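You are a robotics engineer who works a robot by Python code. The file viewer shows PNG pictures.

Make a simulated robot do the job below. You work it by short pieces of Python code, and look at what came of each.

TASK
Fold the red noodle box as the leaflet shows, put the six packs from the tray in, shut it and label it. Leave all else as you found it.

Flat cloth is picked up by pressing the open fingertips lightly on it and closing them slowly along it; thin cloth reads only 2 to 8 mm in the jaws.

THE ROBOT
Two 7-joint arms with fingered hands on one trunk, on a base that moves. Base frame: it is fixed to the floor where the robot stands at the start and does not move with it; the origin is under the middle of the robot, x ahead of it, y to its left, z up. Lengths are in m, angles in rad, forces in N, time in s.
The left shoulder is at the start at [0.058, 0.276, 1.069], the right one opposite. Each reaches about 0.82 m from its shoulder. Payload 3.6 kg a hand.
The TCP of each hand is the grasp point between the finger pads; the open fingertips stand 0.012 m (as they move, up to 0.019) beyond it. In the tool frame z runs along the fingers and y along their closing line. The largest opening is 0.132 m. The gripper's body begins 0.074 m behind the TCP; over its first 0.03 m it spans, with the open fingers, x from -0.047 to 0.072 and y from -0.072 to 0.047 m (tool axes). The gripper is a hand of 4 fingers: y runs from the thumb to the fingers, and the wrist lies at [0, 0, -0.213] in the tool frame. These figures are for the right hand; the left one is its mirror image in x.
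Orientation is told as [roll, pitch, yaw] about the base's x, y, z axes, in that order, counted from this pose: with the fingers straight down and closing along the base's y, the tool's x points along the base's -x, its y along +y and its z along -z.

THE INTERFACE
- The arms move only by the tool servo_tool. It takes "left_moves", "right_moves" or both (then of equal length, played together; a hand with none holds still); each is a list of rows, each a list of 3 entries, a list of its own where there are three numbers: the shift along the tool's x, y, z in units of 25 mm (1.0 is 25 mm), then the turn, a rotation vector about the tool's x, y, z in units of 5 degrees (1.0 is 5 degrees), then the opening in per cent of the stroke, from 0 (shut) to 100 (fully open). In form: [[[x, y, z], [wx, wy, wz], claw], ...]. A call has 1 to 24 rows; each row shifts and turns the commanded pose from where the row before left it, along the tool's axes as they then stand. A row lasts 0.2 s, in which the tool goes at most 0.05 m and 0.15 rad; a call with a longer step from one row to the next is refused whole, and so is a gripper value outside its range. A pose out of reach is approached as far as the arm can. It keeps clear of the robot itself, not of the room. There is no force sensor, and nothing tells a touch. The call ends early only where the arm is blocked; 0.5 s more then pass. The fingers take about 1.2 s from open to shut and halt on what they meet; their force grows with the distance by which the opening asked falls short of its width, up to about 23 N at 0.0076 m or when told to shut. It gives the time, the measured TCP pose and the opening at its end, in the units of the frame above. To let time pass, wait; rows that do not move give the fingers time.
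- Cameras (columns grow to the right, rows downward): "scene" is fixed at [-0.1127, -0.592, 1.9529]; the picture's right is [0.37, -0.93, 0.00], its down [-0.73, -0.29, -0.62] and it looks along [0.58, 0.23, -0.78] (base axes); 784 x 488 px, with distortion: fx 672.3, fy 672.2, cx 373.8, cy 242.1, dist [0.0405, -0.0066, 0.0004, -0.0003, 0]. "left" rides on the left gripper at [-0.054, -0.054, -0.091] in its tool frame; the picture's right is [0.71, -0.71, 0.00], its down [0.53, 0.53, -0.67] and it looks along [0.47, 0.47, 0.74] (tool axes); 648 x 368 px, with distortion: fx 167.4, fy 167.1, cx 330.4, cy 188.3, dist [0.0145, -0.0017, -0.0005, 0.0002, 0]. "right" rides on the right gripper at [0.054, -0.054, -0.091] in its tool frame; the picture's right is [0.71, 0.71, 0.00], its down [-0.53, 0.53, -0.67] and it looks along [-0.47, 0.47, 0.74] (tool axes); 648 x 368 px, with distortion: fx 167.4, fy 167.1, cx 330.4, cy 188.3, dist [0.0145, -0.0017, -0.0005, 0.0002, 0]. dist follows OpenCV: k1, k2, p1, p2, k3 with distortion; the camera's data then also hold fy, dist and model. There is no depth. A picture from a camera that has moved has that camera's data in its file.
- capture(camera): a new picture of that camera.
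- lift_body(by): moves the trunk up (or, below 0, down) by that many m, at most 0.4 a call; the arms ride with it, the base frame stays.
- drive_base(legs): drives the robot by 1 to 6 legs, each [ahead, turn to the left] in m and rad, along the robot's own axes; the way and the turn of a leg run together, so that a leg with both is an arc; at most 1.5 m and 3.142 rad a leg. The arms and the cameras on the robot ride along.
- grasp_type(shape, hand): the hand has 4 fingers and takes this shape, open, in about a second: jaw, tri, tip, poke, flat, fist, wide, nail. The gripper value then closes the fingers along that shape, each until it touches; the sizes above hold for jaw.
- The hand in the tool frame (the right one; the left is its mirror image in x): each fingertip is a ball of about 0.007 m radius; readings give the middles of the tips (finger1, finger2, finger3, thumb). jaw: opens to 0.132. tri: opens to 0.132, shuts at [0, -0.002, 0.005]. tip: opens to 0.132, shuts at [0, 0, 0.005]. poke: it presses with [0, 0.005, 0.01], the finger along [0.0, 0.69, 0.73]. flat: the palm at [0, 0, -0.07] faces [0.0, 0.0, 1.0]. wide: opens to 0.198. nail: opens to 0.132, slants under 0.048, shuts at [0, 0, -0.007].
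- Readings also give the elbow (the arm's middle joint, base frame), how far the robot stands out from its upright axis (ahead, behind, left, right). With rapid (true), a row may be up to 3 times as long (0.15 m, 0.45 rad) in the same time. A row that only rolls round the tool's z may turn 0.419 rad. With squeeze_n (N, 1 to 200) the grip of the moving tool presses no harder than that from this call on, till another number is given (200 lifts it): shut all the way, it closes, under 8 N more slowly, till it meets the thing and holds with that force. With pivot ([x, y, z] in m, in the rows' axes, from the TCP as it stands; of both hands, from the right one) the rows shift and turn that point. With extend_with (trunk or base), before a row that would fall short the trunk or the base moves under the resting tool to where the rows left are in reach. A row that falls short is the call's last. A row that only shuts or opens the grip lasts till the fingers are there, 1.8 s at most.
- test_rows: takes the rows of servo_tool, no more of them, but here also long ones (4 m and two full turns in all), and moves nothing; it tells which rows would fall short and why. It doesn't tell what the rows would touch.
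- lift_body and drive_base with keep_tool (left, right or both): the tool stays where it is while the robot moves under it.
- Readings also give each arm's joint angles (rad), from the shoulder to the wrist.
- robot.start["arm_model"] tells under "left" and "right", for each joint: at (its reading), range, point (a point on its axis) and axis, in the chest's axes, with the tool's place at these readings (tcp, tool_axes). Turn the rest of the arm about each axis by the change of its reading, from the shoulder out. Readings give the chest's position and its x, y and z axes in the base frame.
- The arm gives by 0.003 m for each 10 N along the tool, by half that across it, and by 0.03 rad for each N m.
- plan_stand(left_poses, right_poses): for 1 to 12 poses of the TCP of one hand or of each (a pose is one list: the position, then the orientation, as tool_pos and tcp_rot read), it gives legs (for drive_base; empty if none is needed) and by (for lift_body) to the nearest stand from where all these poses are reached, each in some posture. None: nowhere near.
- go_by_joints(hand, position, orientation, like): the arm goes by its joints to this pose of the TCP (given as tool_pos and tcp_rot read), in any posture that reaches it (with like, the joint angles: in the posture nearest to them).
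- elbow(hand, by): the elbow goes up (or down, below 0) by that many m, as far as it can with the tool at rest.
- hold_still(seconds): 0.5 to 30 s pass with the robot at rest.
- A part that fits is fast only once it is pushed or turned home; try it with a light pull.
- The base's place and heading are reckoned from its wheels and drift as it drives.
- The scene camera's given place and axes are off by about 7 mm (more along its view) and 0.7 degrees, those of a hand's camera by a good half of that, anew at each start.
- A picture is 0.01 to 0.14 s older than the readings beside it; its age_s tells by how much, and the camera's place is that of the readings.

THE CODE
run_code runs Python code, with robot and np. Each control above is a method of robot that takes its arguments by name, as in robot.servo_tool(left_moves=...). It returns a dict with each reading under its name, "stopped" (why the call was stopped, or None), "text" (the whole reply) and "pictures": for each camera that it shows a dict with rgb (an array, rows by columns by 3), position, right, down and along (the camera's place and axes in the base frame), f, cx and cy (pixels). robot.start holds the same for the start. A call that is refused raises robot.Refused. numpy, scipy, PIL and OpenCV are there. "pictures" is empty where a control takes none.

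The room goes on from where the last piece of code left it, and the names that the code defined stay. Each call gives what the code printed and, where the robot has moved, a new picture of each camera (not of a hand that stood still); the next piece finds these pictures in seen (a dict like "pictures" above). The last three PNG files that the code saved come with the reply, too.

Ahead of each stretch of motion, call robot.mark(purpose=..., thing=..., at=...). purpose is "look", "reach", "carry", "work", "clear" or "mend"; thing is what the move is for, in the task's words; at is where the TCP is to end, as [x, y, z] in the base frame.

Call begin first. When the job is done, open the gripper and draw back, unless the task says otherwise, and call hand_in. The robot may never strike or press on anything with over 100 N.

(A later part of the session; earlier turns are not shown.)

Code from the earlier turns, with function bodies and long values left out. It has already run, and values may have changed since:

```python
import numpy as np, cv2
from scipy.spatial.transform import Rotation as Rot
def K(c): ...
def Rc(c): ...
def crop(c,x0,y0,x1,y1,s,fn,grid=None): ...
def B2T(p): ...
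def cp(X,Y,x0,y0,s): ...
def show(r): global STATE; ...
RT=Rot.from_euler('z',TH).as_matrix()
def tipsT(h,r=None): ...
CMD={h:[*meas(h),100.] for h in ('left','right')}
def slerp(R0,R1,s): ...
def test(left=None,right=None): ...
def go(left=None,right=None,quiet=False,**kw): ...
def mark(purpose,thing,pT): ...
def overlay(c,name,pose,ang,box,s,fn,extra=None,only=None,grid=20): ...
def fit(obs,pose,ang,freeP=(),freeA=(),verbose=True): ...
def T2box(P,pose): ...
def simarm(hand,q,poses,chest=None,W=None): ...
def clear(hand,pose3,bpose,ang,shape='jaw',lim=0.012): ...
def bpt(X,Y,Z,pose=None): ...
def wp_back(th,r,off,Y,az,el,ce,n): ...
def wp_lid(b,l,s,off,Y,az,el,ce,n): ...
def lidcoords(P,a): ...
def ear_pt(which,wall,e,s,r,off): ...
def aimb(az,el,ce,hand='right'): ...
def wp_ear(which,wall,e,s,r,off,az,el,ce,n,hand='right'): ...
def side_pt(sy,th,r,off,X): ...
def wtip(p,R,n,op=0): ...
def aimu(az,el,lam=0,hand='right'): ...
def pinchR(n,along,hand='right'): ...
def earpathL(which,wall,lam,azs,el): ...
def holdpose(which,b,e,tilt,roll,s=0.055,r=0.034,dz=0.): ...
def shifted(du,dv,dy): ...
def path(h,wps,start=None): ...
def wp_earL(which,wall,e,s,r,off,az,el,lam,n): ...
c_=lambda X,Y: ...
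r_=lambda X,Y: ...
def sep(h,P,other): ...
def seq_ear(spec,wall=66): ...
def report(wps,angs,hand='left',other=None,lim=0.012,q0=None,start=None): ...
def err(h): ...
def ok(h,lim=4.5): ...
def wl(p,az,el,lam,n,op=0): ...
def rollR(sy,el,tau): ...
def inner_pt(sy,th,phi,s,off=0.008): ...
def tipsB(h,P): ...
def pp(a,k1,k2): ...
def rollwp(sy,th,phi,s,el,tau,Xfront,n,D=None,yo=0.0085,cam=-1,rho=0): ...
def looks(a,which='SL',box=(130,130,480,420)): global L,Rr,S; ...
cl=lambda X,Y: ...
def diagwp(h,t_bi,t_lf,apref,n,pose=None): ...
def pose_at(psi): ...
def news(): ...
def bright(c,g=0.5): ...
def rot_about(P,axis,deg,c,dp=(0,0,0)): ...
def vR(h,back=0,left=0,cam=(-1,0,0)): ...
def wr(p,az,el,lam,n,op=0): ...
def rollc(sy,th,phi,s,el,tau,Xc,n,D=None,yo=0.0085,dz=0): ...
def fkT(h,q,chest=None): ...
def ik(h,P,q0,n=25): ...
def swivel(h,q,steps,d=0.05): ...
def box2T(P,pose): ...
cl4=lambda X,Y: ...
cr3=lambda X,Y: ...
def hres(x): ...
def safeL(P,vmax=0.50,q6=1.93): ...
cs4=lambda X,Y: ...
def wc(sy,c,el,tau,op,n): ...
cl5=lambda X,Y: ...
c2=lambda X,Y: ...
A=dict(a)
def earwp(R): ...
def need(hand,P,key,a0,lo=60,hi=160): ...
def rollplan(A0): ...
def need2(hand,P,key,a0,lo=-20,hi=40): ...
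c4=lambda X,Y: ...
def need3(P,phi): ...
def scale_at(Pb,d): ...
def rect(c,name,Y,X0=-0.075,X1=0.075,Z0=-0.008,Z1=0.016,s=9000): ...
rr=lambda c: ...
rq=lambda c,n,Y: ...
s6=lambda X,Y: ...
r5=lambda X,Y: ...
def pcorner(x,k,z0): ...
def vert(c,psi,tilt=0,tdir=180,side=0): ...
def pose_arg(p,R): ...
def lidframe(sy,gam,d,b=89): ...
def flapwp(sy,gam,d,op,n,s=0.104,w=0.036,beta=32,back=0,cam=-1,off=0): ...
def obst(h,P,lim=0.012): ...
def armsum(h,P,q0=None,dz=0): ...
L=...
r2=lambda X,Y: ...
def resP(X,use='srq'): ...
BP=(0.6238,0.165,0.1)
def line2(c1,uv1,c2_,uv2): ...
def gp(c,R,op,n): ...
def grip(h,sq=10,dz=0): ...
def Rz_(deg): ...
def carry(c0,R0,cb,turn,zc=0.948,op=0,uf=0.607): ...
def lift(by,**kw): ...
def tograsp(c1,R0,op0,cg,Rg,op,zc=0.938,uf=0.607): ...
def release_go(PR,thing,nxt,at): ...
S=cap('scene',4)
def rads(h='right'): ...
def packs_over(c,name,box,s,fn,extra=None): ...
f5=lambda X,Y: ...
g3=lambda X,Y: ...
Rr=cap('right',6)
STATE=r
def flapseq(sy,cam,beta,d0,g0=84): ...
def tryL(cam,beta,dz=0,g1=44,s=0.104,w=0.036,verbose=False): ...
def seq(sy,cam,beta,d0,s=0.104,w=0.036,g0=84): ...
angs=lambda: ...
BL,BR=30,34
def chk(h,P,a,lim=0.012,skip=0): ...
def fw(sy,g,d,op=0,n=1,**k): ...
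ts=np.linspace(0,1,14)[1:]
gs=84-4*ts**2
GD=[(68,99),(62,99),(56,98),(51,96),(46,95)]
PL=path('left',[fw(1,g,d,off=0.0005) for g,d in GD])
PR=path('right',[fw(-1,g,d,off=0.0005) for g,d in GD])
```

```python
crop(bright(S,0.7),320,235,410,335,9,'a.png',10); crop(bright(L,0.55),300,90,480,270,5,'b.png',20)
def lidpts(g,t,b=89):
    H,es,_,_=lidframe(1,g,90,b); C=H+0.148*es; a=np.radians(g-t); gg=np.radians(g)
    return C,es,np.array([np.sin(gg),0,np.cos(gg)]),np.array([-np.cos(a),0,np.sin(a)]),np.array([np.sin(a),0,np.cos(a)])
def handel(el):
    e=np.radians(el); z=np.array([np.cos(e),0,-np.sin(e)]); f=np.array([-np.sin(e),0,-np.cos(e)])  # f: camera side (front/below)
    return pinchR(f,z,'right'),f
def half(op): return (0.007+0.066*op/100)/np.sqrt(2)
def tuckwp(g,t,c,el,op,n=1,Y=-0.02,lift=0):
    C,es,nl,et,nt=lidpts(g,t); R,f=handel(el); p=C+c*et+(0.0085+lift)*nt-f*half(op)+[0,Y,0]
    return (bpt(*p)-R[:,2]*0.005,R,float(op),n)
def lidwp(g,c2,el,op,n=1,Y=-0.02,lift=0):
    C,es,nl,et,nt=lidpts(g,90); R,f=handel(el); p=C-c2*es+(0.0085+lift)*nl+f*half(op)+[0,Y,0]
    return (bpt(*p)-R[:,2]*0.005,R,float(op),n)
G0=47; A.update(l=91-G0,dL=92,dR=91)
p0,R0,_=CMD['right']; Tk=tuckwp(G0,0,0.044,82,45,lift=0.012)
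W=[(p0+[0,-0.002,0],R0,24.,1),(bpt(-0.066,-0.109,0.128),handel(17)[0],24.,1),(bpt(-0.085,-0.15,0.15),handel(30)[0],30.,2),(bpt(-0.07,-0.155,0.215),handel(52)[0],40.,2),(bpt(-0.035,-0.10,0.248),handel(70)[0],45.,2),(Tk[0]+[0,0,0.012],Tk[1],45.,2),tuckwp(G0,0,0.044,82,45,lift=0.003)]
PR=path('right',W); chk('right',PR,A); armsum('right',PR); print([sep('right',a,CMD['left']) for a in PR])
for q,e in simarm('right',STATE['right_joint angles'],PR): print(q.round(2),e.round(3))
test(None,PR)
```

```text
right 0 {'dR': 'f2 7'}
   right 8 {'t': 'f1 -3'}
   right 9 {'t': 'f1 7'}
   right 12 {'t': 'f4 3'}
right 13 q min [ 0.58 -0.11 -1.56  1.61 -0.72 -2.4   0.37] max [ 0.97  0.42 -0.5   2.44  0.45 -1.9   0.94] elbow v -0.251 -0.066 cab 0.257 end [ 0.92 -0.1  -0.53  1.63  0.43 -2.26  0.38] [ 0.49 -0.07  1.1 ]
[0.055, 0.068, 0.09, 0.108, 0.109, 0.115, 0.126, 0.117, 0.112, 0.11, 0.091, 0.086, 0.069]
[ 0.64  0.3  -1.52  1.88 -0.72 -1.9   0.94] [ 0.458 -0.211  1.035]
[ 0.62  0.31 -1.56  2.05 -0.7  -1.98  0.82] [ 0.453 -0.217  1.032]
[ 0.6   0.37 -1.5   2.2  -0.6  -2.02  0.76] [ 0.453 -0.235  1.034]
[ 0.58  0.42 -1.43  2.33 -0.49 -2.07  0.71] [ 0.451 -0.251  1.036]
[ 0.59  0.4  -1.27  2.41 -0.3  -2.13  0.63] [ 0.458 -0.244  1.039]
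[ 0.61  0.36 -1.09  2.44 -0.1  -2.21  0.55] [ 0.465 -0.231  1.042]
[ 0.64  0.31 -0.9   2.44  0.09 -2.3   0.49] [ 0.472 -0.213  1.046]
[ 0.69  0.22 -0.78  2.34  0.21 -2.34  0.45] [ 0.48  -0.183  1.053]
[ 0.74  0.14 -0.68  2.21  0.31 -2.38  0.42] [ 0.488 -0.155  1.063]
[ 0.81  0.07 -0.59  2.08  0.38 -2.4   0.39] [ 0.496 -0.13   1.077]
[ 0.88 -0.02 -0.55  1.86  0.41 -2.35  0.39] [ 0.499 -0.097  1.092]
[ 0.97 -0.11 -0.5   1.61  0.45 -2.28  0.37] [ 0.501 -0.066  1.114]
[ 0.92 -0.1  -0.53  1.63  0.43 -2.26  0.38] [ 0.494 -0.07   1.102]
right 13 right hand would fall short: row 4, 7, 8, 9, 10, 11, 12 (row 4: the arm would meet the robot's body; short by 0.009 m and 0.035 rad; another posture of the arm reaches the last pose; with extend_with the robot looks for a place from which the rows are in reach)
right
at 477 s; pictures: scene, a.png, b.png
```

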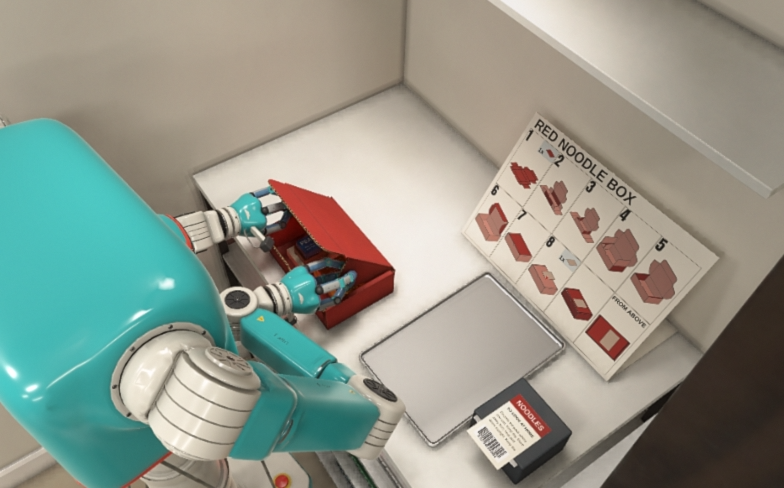

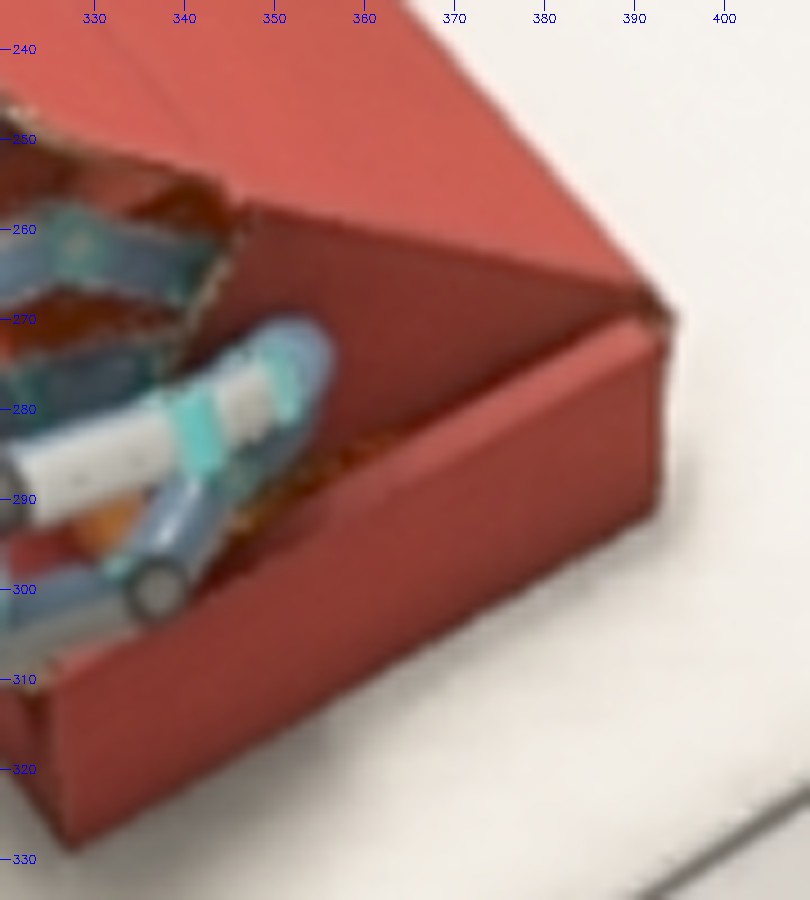

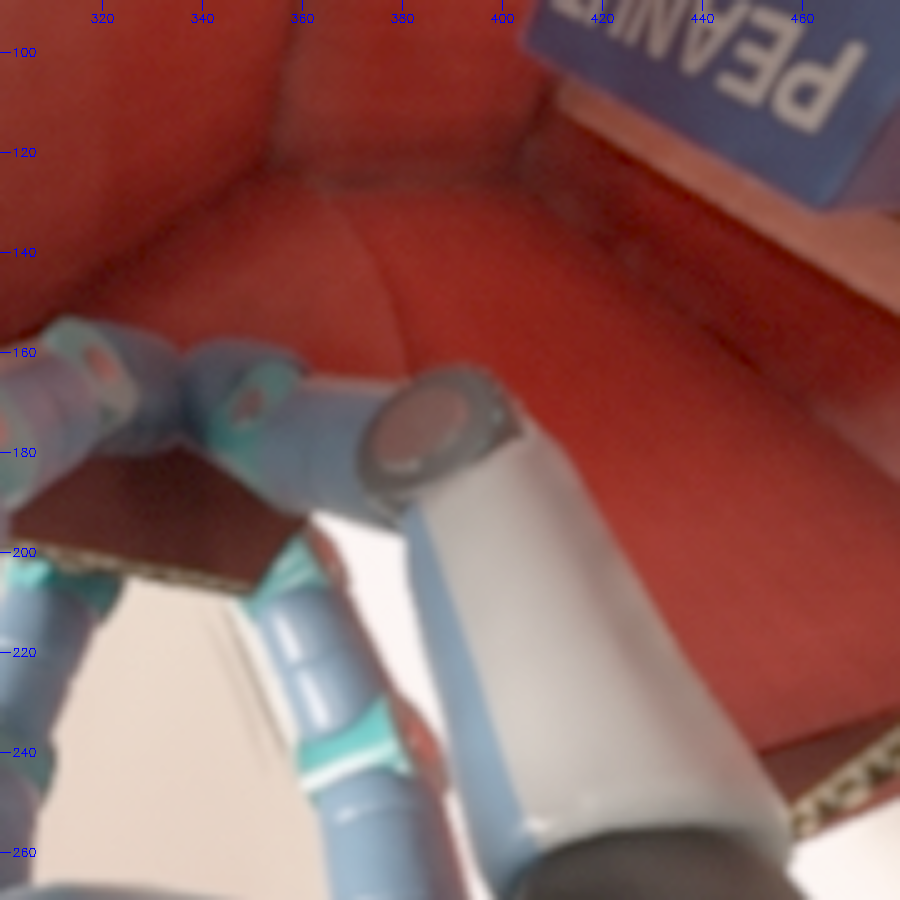

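```python
LAM=45; CAMT='front'
def handR(el,lam=None,cam=None):
    lam=LAM if lam is None else lam; cam=cam or CAMT
    e=np.radians(el); l=np.radians(lam); z0=np.array([np.cos(e),0,-np.sin(e)]); f=np.array([-np.sin(e),0,-np.cos(e)]); y=np.array([0,1.,0])
    z=z0*np.cos(l)+y*np.sin(l); rt=z0*np.sin(l)-y*np.cos(l)   # rt: toward the lower (right) pair
    return pinchR({'front':f,'right':rt,'left':-rt,'back':-f}[cam],z,'right'),f,rt
def tuckwp(g,t,c,el,op,n=1,Y=None,lift=0,lam=None):
    C,es,nl,et,nt=lidpts(g,t); R,f,rt=handR(el,lam); p=C+c*et+(0.0085+lift)*nt-(f+rt)*half(op)+[0,YT if Y is None else Y,0]
    return (bpt(*p)-R[:,2]*0.005,R,float(op),n)
def lidwp(g,c2,el,op,n=1,Y=None,lift=0,lam=None):
    C,es,nl,et,nt=lidpts(g,90); R,f,rt=handR(el,lam); p=C-c2*es+(0.0085+lift)*nl+(f-rt)*half(op)+[0,YT if Y is None else Y,0]
    return (bpt(*p)-R[:,2]*0.005,R,float(op),n)
YT=-0.04
def plan():
    Tk=tuckwp(G0,0,0.044,82,45,lift=0.012); Rt=Tk[1]
    W=[(p0+[0,-0.002,0],R0,24.,1),(bpt(-0.064,-0.109,0.128),slerp(R0,Rt,0.06),24.,1),(bpt(-0.072,-0.155,0.15),slerp(R0,Rt,0.3),30.,2),(bpt(-0.055,-0.17,0.21),slerp(R0,Rt,0.6),38.,2),(bpt(-0.03,-0.12,0.258),slerp(R0,Rt,0.85),45.,2),(Tk[0]+[0,0,0.006],Rt,45.,2),tuckwp(G0,0,0.044,82,45,lift=0.003)]
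    W2=[tuckwp(G0,t,0.044-0.013*t/104,82,45) for t in (15,30,44,65,85,104)]+[tuckwp(g,104,0.031,82-(G0-g),45) for g in (38,30,23,16)]
    return W,W2
for LAM in (35,45,55):
    for CAMT in ('front','right'):
        W,W2=plan(); print(LAM,CAMT,end=' '); armsum('right',path('right',W+W2))
```

```text
35 front right 26 q min [ 0.55  0.3  -1.55  1.88 -0.73 -1.97  0.6 ] max [ 0.93  0.8  -0.66  2.58  1.08 -1.19  0.94] elbow v -0.351 -0.211 cab 0.155 end [ 0.55  0.46 -1.17  2.13  0.06 -1.19  0.68] [ 0.45 -0.26  1.04]
35 right right 28 q min [ 0.62  0.3  -2.04  1.88 -0.75 -1.95 -0.51] max [ 2.    1.17 -1.52  2.61  1.51 -0.27  0.94] elbow v -0.39 -0.2 cab 0.115 end [ 1.32  0.5  -1.89  2.13  0.05 -1.14  0.06] [ 0.58 -0.2   1.22]
45 front right 26 q min [ 0.52  0.3  -1.55  1.88 -0.73 -1.96  0.62] max [ 0.97  0.96 -0.81  2.6   1.19 -0.91  0.94] elbow v -0.383 -0.211 cab 0.123 end [ 0.52  0.57 -1.16  2.13  0.09 -0.91  0.68] [ 0.45 -0.3   1.05]
45 right right 27 q min [ 0.62  0.3  -2.1   1.88 -0.76 -1.95  0.09] max [ 1.97  1.21 -1.52  2.59  0.64 -0.09  0.94] elbow v -0.399 -0.211 cab 0.106 end [ 1.24  0.61 -1.88  2.13 -0.19 -0.95  0.09] [ 0.57 -0.24  1.21]
55 front right 27 q min [ 0.51  0.3  -1.55  1.88 -0.73 -1.95  0.63] max [ 1.06  1.13 -1.02  2.6   1.28 -0.55  1.06] elbow v -0.408 -0.211 cab 0.098 end [ 0.51  0.66 -1.17  2.09  0.13 -0.61  0.66] [ 0.44 -0.33  1.06]
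55 right right 27 q min [ 0.62  0.3  -1.96  1.88 -0.77 -1.95  0.33] max [ 1.75  1.24 -1.52  2.56  0.02 -0.08  0.94] elbow v -0.405 -0.211 cab 0.1 end [ 1.24  0.67 -1.96  2.09 -0.51 -0.78  0.33] [ 0.57 -0.26  1.21]
at 477 s; pictures: none, as the robot has not moved
```

```python
LAM=40; CAMT='front'
def plan():
    Tk=tuckwp(G0,0,0.044,82,45,lift=0.012); Rt=Tk[1]
    W=[(p0+[0,-0.002,0],R0,24.,1),(bpt(-0.062,-0.109,0.126),slerp(R0,Rt,0.04),24.,1),(bpt(-0.066,-0.148,0.128),slerp(R0,Rt,0.14),26.,1),(bpt(-0.035,-0.17,0.14),slerp(R0,Rt,0.34),30.,2),(bpt(-0.005,-0.175,0.185),slerp(R0,Rt,0.6),38.,3),(bpt(0.0,-0.14,0.235),slerp(R0,Rt,0.8),45.,2),(Tk[0]+[0.008,-0.025,0.008],Rt,45.,2),tuckwp(G0,0,0.044,82,45,lift=0.003)]
    W2=[tuckwp(G0,t,0.044-0.013*t/104,82,45) for t in (15,30,44,65,85,104)]+[tuckwp(g,104,0.031,82-(G0-g),45) for g in (38,30,23,16)]
    return W,W2
W,W2=plan(); PR=path('right',W); chk('right',PR,A); armsum('right',path('right',W+W2)); print([sep('right',a,CMD['left']) for a in PR])
for q,e in simarm('right',STATE['right_joint angles'],PR): print(q.round(2),e.round(3))
for w,(g,t) in zip(W2,[(G0,t) for t in (15,30,44,65,85,104)]+[(g,104) for g in (38,30,23,16)]):
    a=dict(A,l=91-g,t=t); print(g,t,clear('right',w[:3],BP,a),clear('left',CMD['left'],BP,a).get('t'),sep('right',w[:3],CMD['left']))
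test(None,path('right',W+W2))
```

```text
right 0 {'dR': 'f2 7'}
   right 13 {'t': 'f4 3'}
right 25 q min [ 0.57  0.3  -1.56  1.88 -0.75 -1.97  0.69] max [ 1.05  1.   -0.93  2.44  1.26 -1.    0.97] elbow v -0.384 -0.211 cab 0.121 end [ 0.67  0.57 -1.29  2.14  0.05 -1.05  0.85] [ 0.48 -0.28  1.07]
[0.055, 0.066, 0.108, 0.119, 0.132, 0.137, 0.146, 0.158, 0.155, 0.153, 0.136, 0.123, 0.116, 0.085]
[ 0.64  0.3  -1.52  1.88 -0.72 -1.9   0.94] [ 0.458 -0.211  1.035]
[ 0.6   0.3  -1.56  2.   -0.75 -1.97  0.9 ] [ 0.448 -0.214  1.028]
[ 0.57  0.48 -1.53  2.21 -0.65 -1.9   0.93] [ 0.449 -0.27   1.039]
[ 0.58  0.6  -1.43  2.32 -0.47 -1.78  0.95] [ 0.457 -0.302  1.058]
[ 0.6   0.73 -1.32  2.38 -0.25 -1.63  0.97] [ 0.464 -0.334  1.083]
[ 0.64  0.81 -1.22  2.43 -0.03 -1.53  0.96] [ 0.473 -0.352  1.107]
[ 0.69  0.9  -1.12  2.44  0.2  -1.41  0.95] [ 0.48  -0.369  1.134]
[ 0.74  0.98 -1.04  2.42  0.44 -1.27  0.91] [ 0.485 -0.384  1.162]
[ 0.83  1.   -0.98  2.37  0.71 -1.2   0.87] [ 0.5   -0.38   1.186]
[ 0.91  1.   -0.93  2.3   0.97 -1.13  0.79] [ 0.513 -0.374  1.205]
[ 0.96  0.92 -0.93  2.22  1.07 -1.12  0.77] [ 0.528 -0.35   1.203]
[ 1.01  0.84 -0.94  2.13  1.17 -1.11  0.73] [ 0.541 -0.326  1.201]
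[ 1.05  0.76 -0.94  2.03  1.26 -1.09  0.69] [ 0.552 -0.3    1.199]
[ 1.05  0.69 -0.98  2.03  1.17 -1.09  0.76] [ 0.556 -0.278  1.187]
47 15 {'t': 'f4 -0'} None 0.073
47 30 {'t': 'f4 -0'} body 12 0.065
47 44 {'t': 'f4 -0'} body 2 0.059
47 65 {'l': 'f3 5', 't': 'f4 0'} f1 -9 0.049
47 85 {'l': 'f3 1', 't': 'f4 0'} f1 -8 0.046
47 104 {'l': 'f3 2', 't': 'f4 0'} f1 -10 0.047
38 104 {'l': 'f3 2', 't': 'f4 0'} f4 -8 0.024
30 104 {'l': 'f3 2', 't': 'f4 0'} f4 -10 0.006
23 104 {'l': 'f3 2', 't': 'f4 0'} f4 -9 0.004
16 104 {'f': 'f4 7', 'l': 'f3 2', 't': 'f4 0'} f4 -7 0.016
right 25 every row is in reach
right
at 477 s; pictures: scene
```

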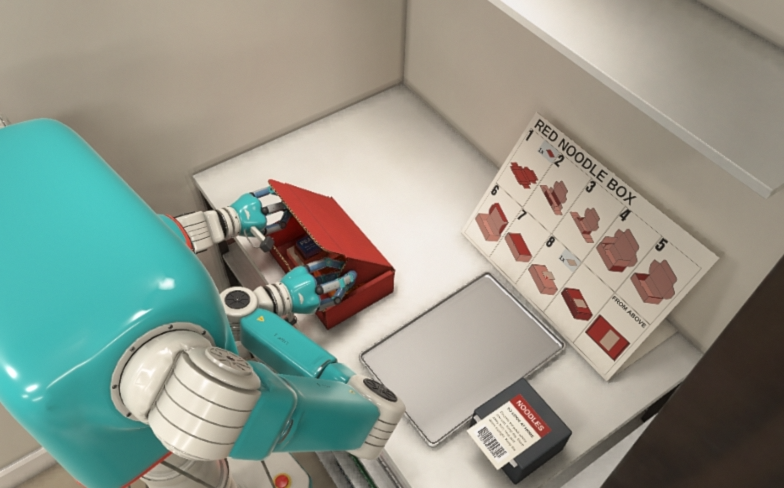

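```python
W[-1]=tuckwp(G0,0,0.044,82,45,lift=0.005); PR=path('right',W)
mark('clear','right dust flap',PR[2][0]); r=go(None,PR[:3],quiet=True); news()
if ok('right',6):
    mark('reach','tuck flap',PR[-1][0]); r=go(None,PR[3:])
looks(A,'SLR',box=(200,100,480,360))
```

```text
right err [-2.1  8.3 -0.1] [-0.8  0.5  1.1]
at 478 s; pictures: scene, right, left, s.png, l.png, r.png
```

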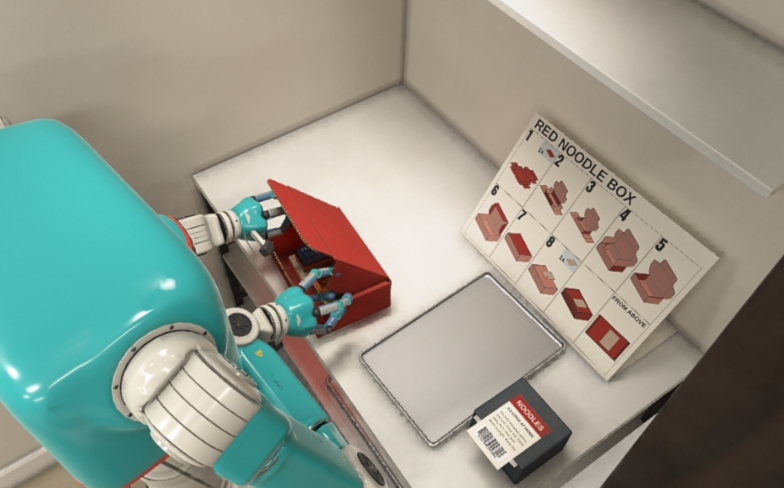

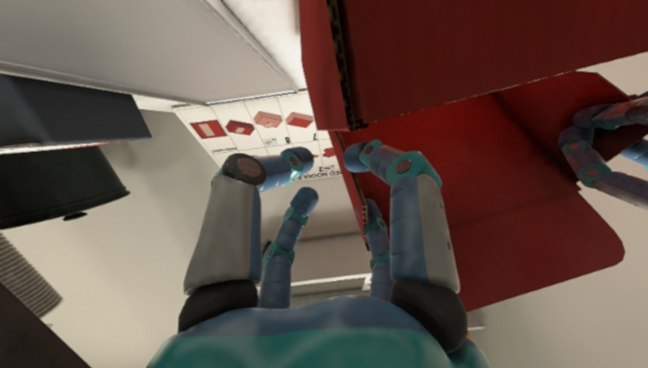

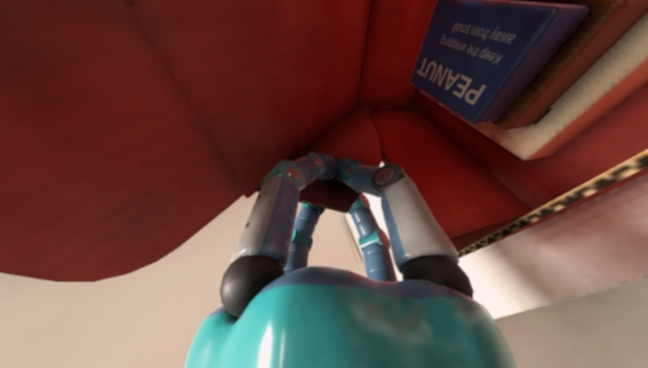

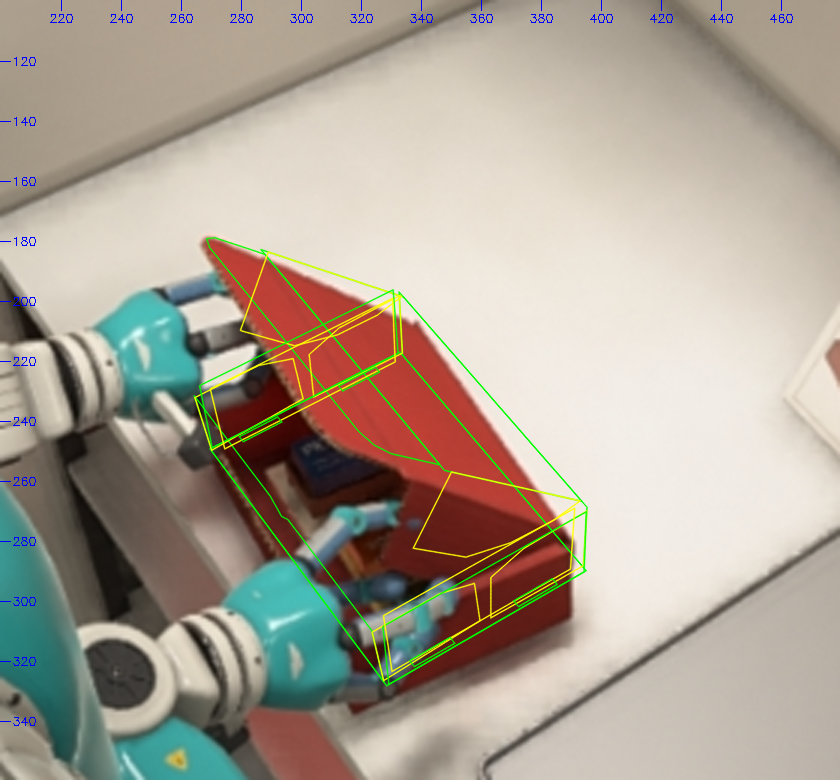

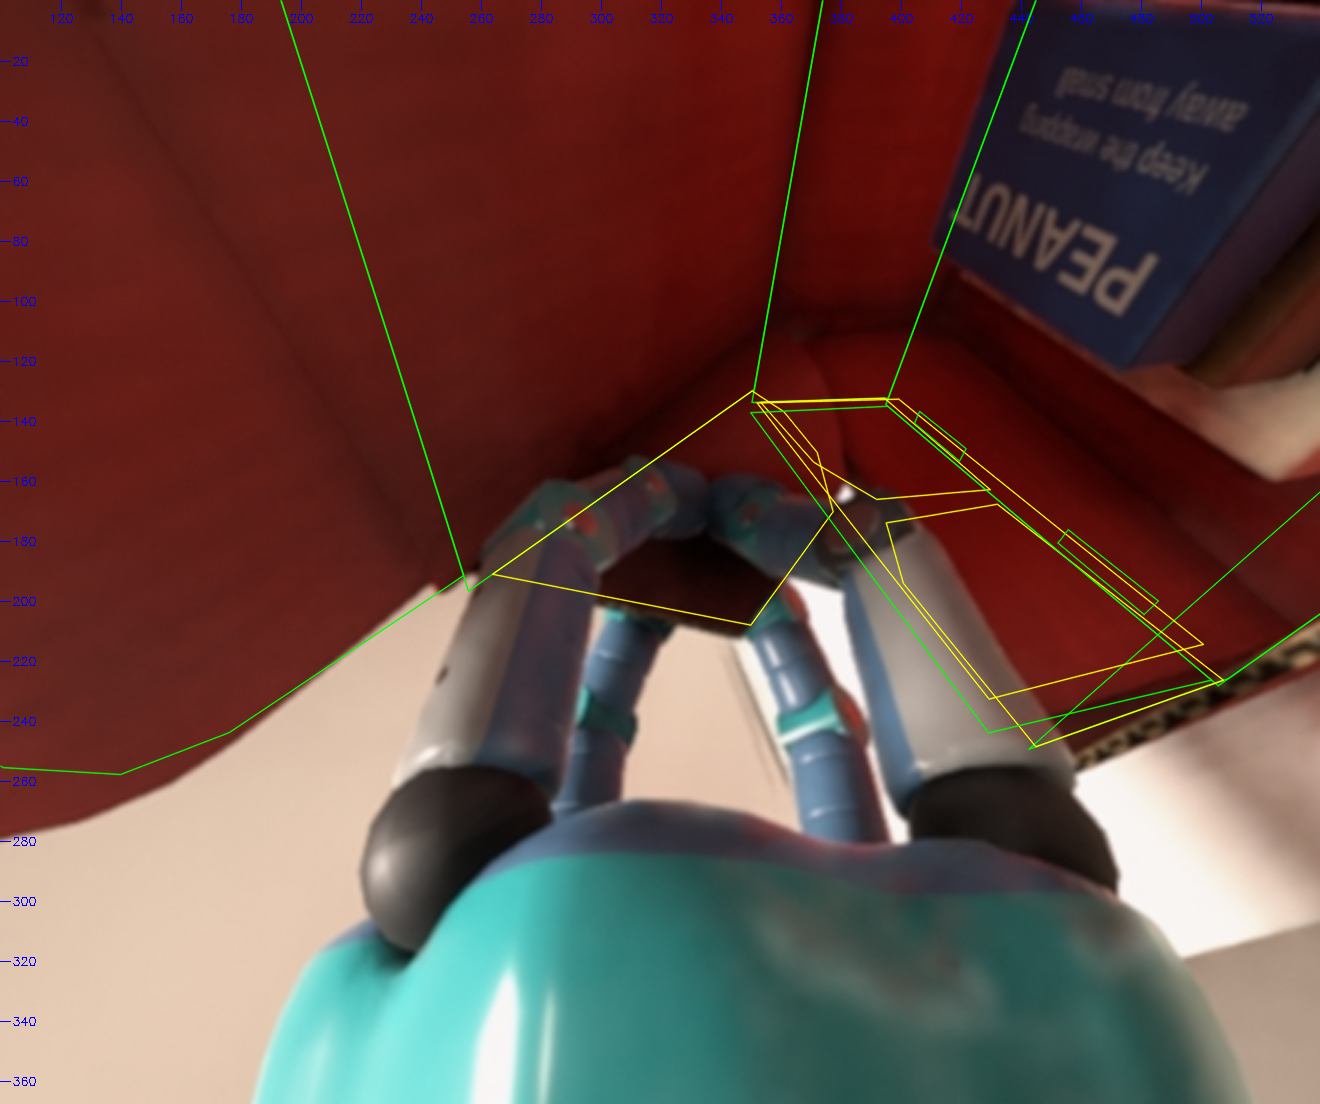

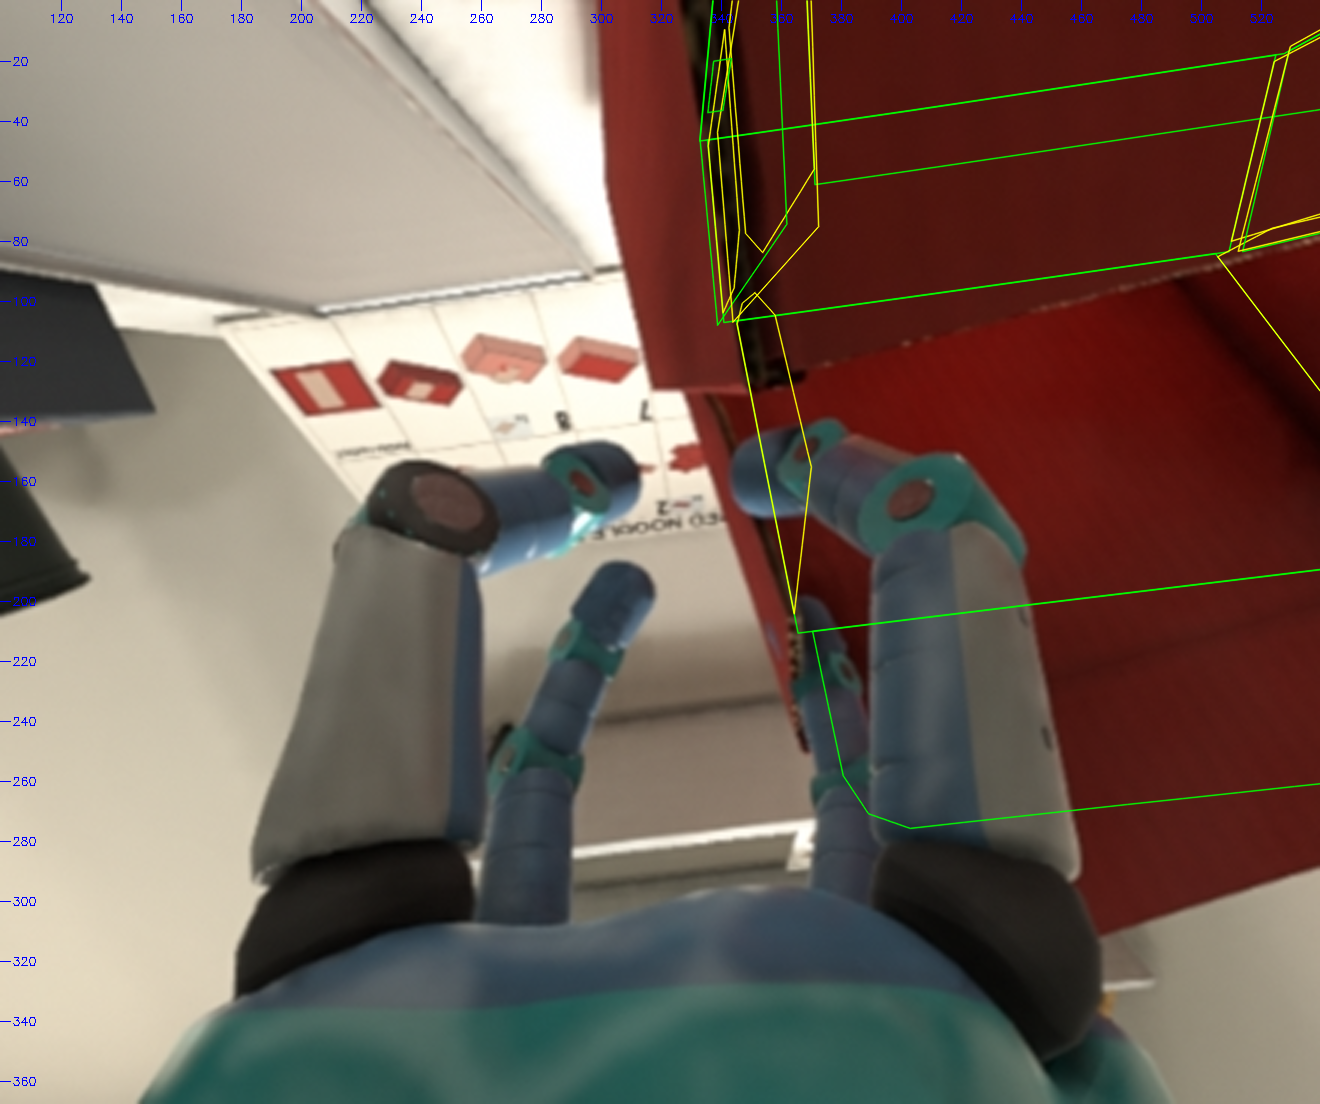

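```python
r=robot.capture(camera='scene'); show(r)
for h in ('left','right'): print(h,err(h),rads(h).round(4),T2box(tipsT(h),BP).round(4))
crop(bright(S,0.8),250,170,410,350,6,'a.png',10)
crop(bright(Rr,0.6),280,0,648,330,3.5,'b.png',20)
crop(bright(L,0.6),0,0,648,368,2,'c.png',20)
```

```text
Traceback (most recent call last):
  File "code300", line 1, in <module>
    r=robot.capture(camera='scene'); show(r)
                                     ~~~~^^^
  File "code13", line 7, in show
    R=RT.T@rpy2R(r[h+'_tcp_rot'])
                 ~^^^^^^^^^^^^^^
KeyError: 'left_tcp_rot'
at 478 s; pictures: none, as the robot has not moved
```

```python
t=robot.test_rows(right_moves=[[[0,0,0],[0,0,0],26]]); print(list(t.keys()))
if 'left_tcp_rot' in t:
    show(t)
    for h in ('left','right'): print(h,err(h),rads(h).round(4),T2box(tipsT(h),BP).round(4))
crop(bright(S,0.8),250,170,410,350,6,'a.png',10)
crop(bright(Rr,0.6),280,0,648,330,3.5,'b.png',20)
crop(bright(L,0.6),0,0,648,368,2,'c.png',20)
```

```text
['stopped', 'text', 'every row is in reach', 'right fingertips at the last pose, as now bent (base frame)', 'pictures']
at 478 s; pictures: scene, a.png, b.png, c.png
```

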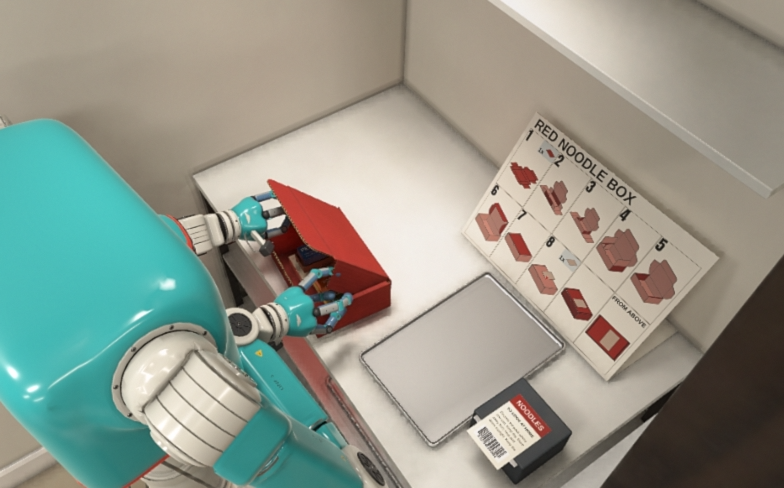

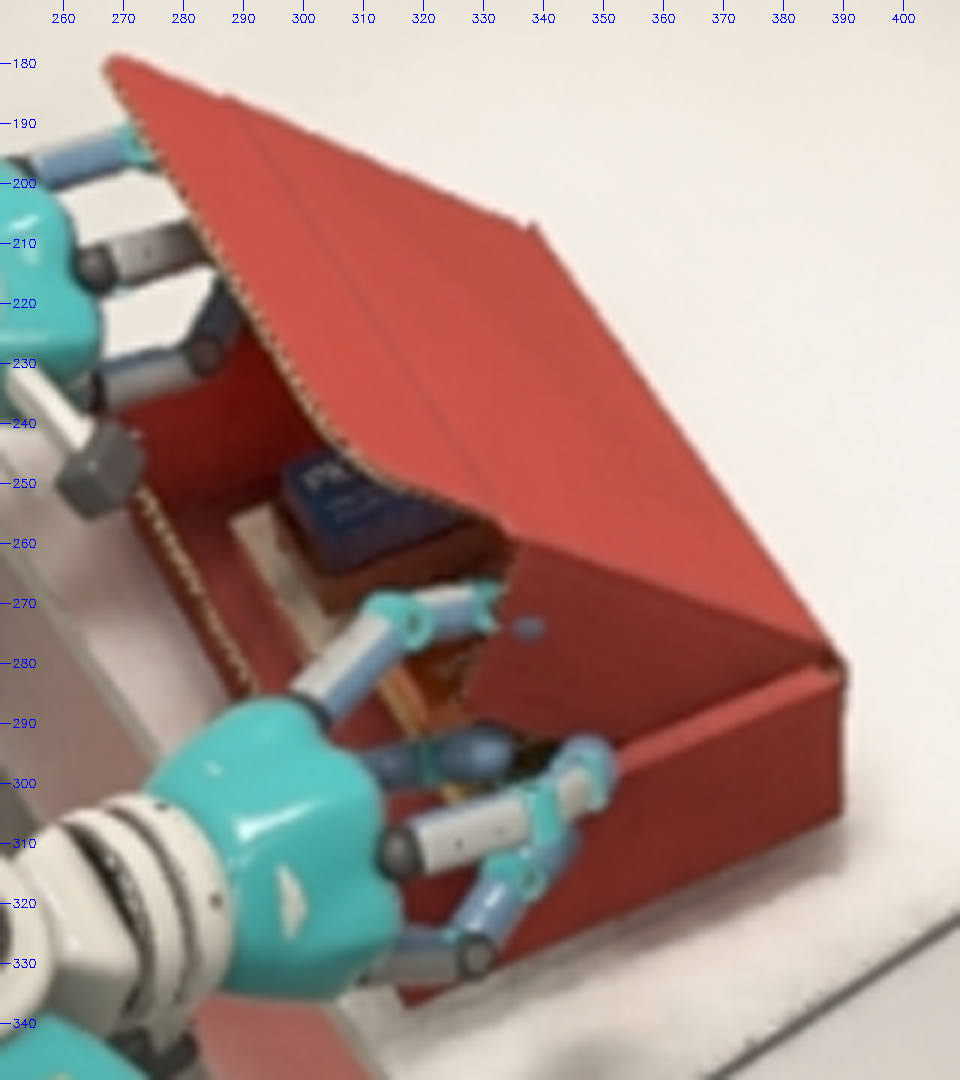

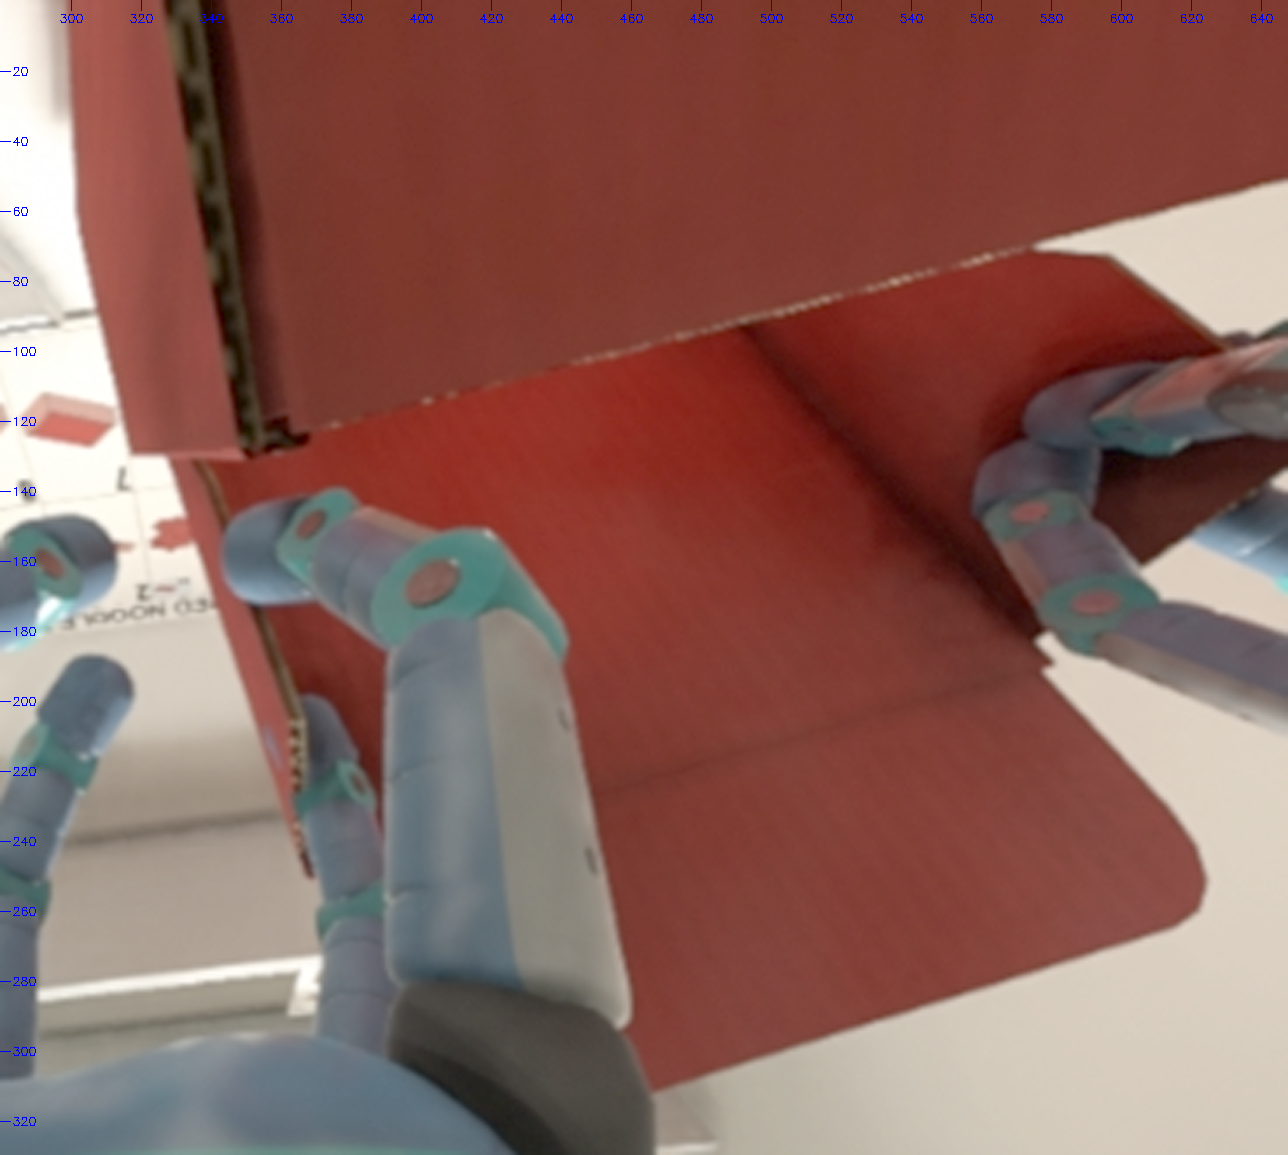

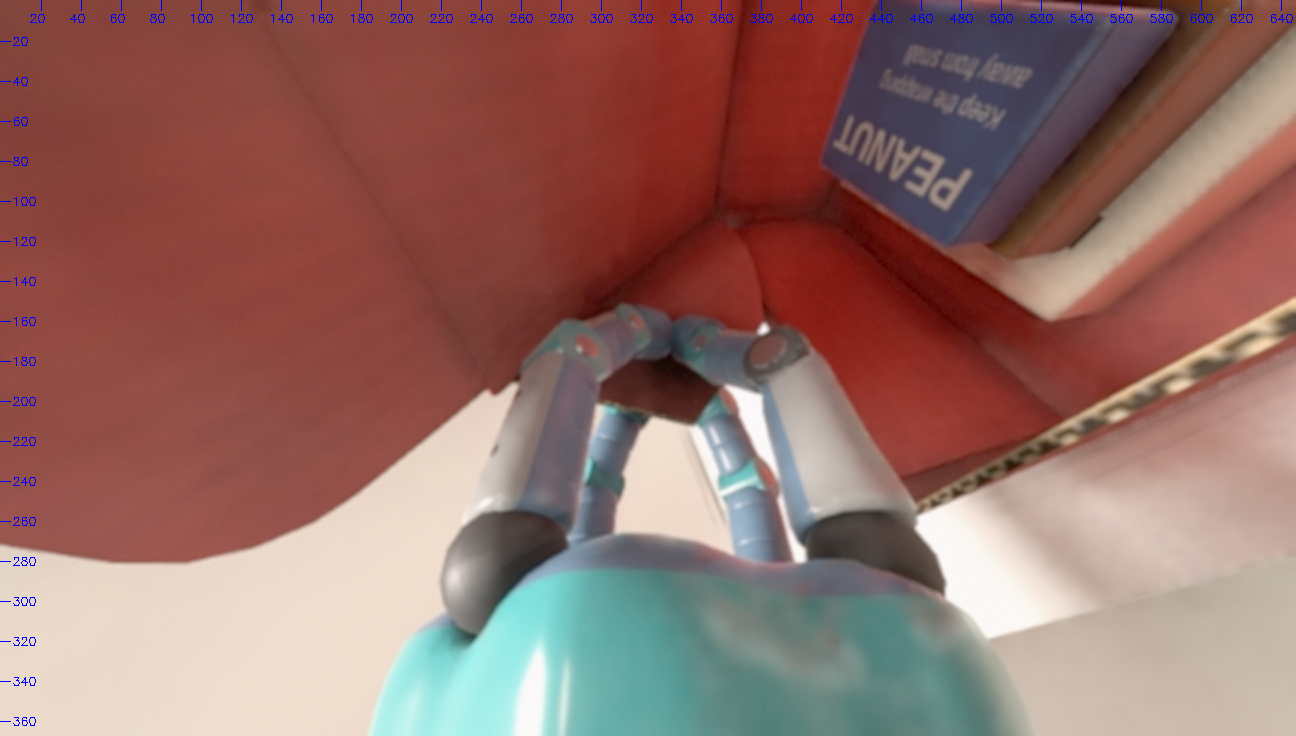

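```python
def handfromcam(c,h):
    sx=1 if h=='right' else -1
    Ct=np.array([[0.7071,sx*0.7071,0],[-sx*0.53,0.53,-0.67],[-sx*0.47,0.47,0.74]]).T
    U,_,V=np.linalg.svd(Rc(c)@Ct.T); R=U@V
    return B2T(np.array(c['position'])-R@np.array([sx*0.054,-0.054,-0.091])),RT.T@R
for h,c in (('left',L),('right',Rr)):
    p,R=handfromcam(c,h); print(h,p.round(4),'err',((p-CMD[h][0])*1000).round(1),np.degrees(Rot.from_matrix(R@CMD[h][1].T).as_rotvec()).round(1))
a_=lambda X,Y: cp(X,Y,250,170,6); b_=lambda X,Y: cp(X,Y,280,0,3.5); c_=lambda X,Y: cp(X,Y,0,0,2)
obs=[(S,'scene','b',2,a_(535,227)),(S,'scene','b',1,a_(846,662)),(S,'scene','base',1,a_(843,813)),(S,'scene','base',0,a_(412,1006)),(S,'scene','l',1,a_(515,540)),(S,'scene','l',2,a_(228,97)),(S,'scene','dR',4,a_(462,700)),
 (Rr,'right','l',2,b_(1052,663)),(Rr,'right','l',1,b_(312,877)),(Rr,'right','base',1,b_(80,210)),(L,'left','l',2,c_(495,393))]
p5,a5=fit(obs,list(BP)+[0,0],A,(0,1,2),('l','dR'))
p5b,a5b=fit(obs,list(BP)+[0,0],A,(0,1,2),('l','dR','b'))
```

```text
left [0.5961 0.2607 0.9615] err [-3.8 -8.4  1. ] [-0.7 -0.4 -1.1]
right [0.5574 0.0248 0.9694] err [-0.7  7.9 -0.9] [-0.8  0.3  1.3]
pose [ 0.6023  0.1523 -6.4959  0.      0.    ] {'l': 42.1, 'dR': 99.5} res 17.0
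pose [ 0.6134  0.1512 -7.4514  0.      0.    ] {'l': 28.1, 'dR': 97.8, 'b': 101.7} res 14.6
at 478 s; pictures: none, as the robot has not moved
```

```python
p6,a6=fit(obs,list(BP)+[0,0,0],A,(0,1,2,3,4,5),('l','dR'))
p6b,a6b=fit(obs[:7]+obs[10:],list(BP)+[0,0,0],A,(0,1,2),('l','dR'))
overlay(S,'scene',p6,a6,(250,170,410,350),6,'s.png'); overlay(Rr,'right',p6,a6,(200,0,648,368),3,'r.png'); overlay(L,'left',p6,a6,(100,0,648,368),2.4,'l.png')
```

```text
pose [ 0.602   0.1377 -6.3438 -0.0785  0.0117 -5.606 ] {'l': 42.9, 'dR': 88.9} res 2.1
pose [ 0.6071  0.1551 -4.991   0.      0.      0.    ] {'l': 42.6, 'dR': 97.7} res 5.5
at 478 s; pictures: s.png, r.png, l.png
```

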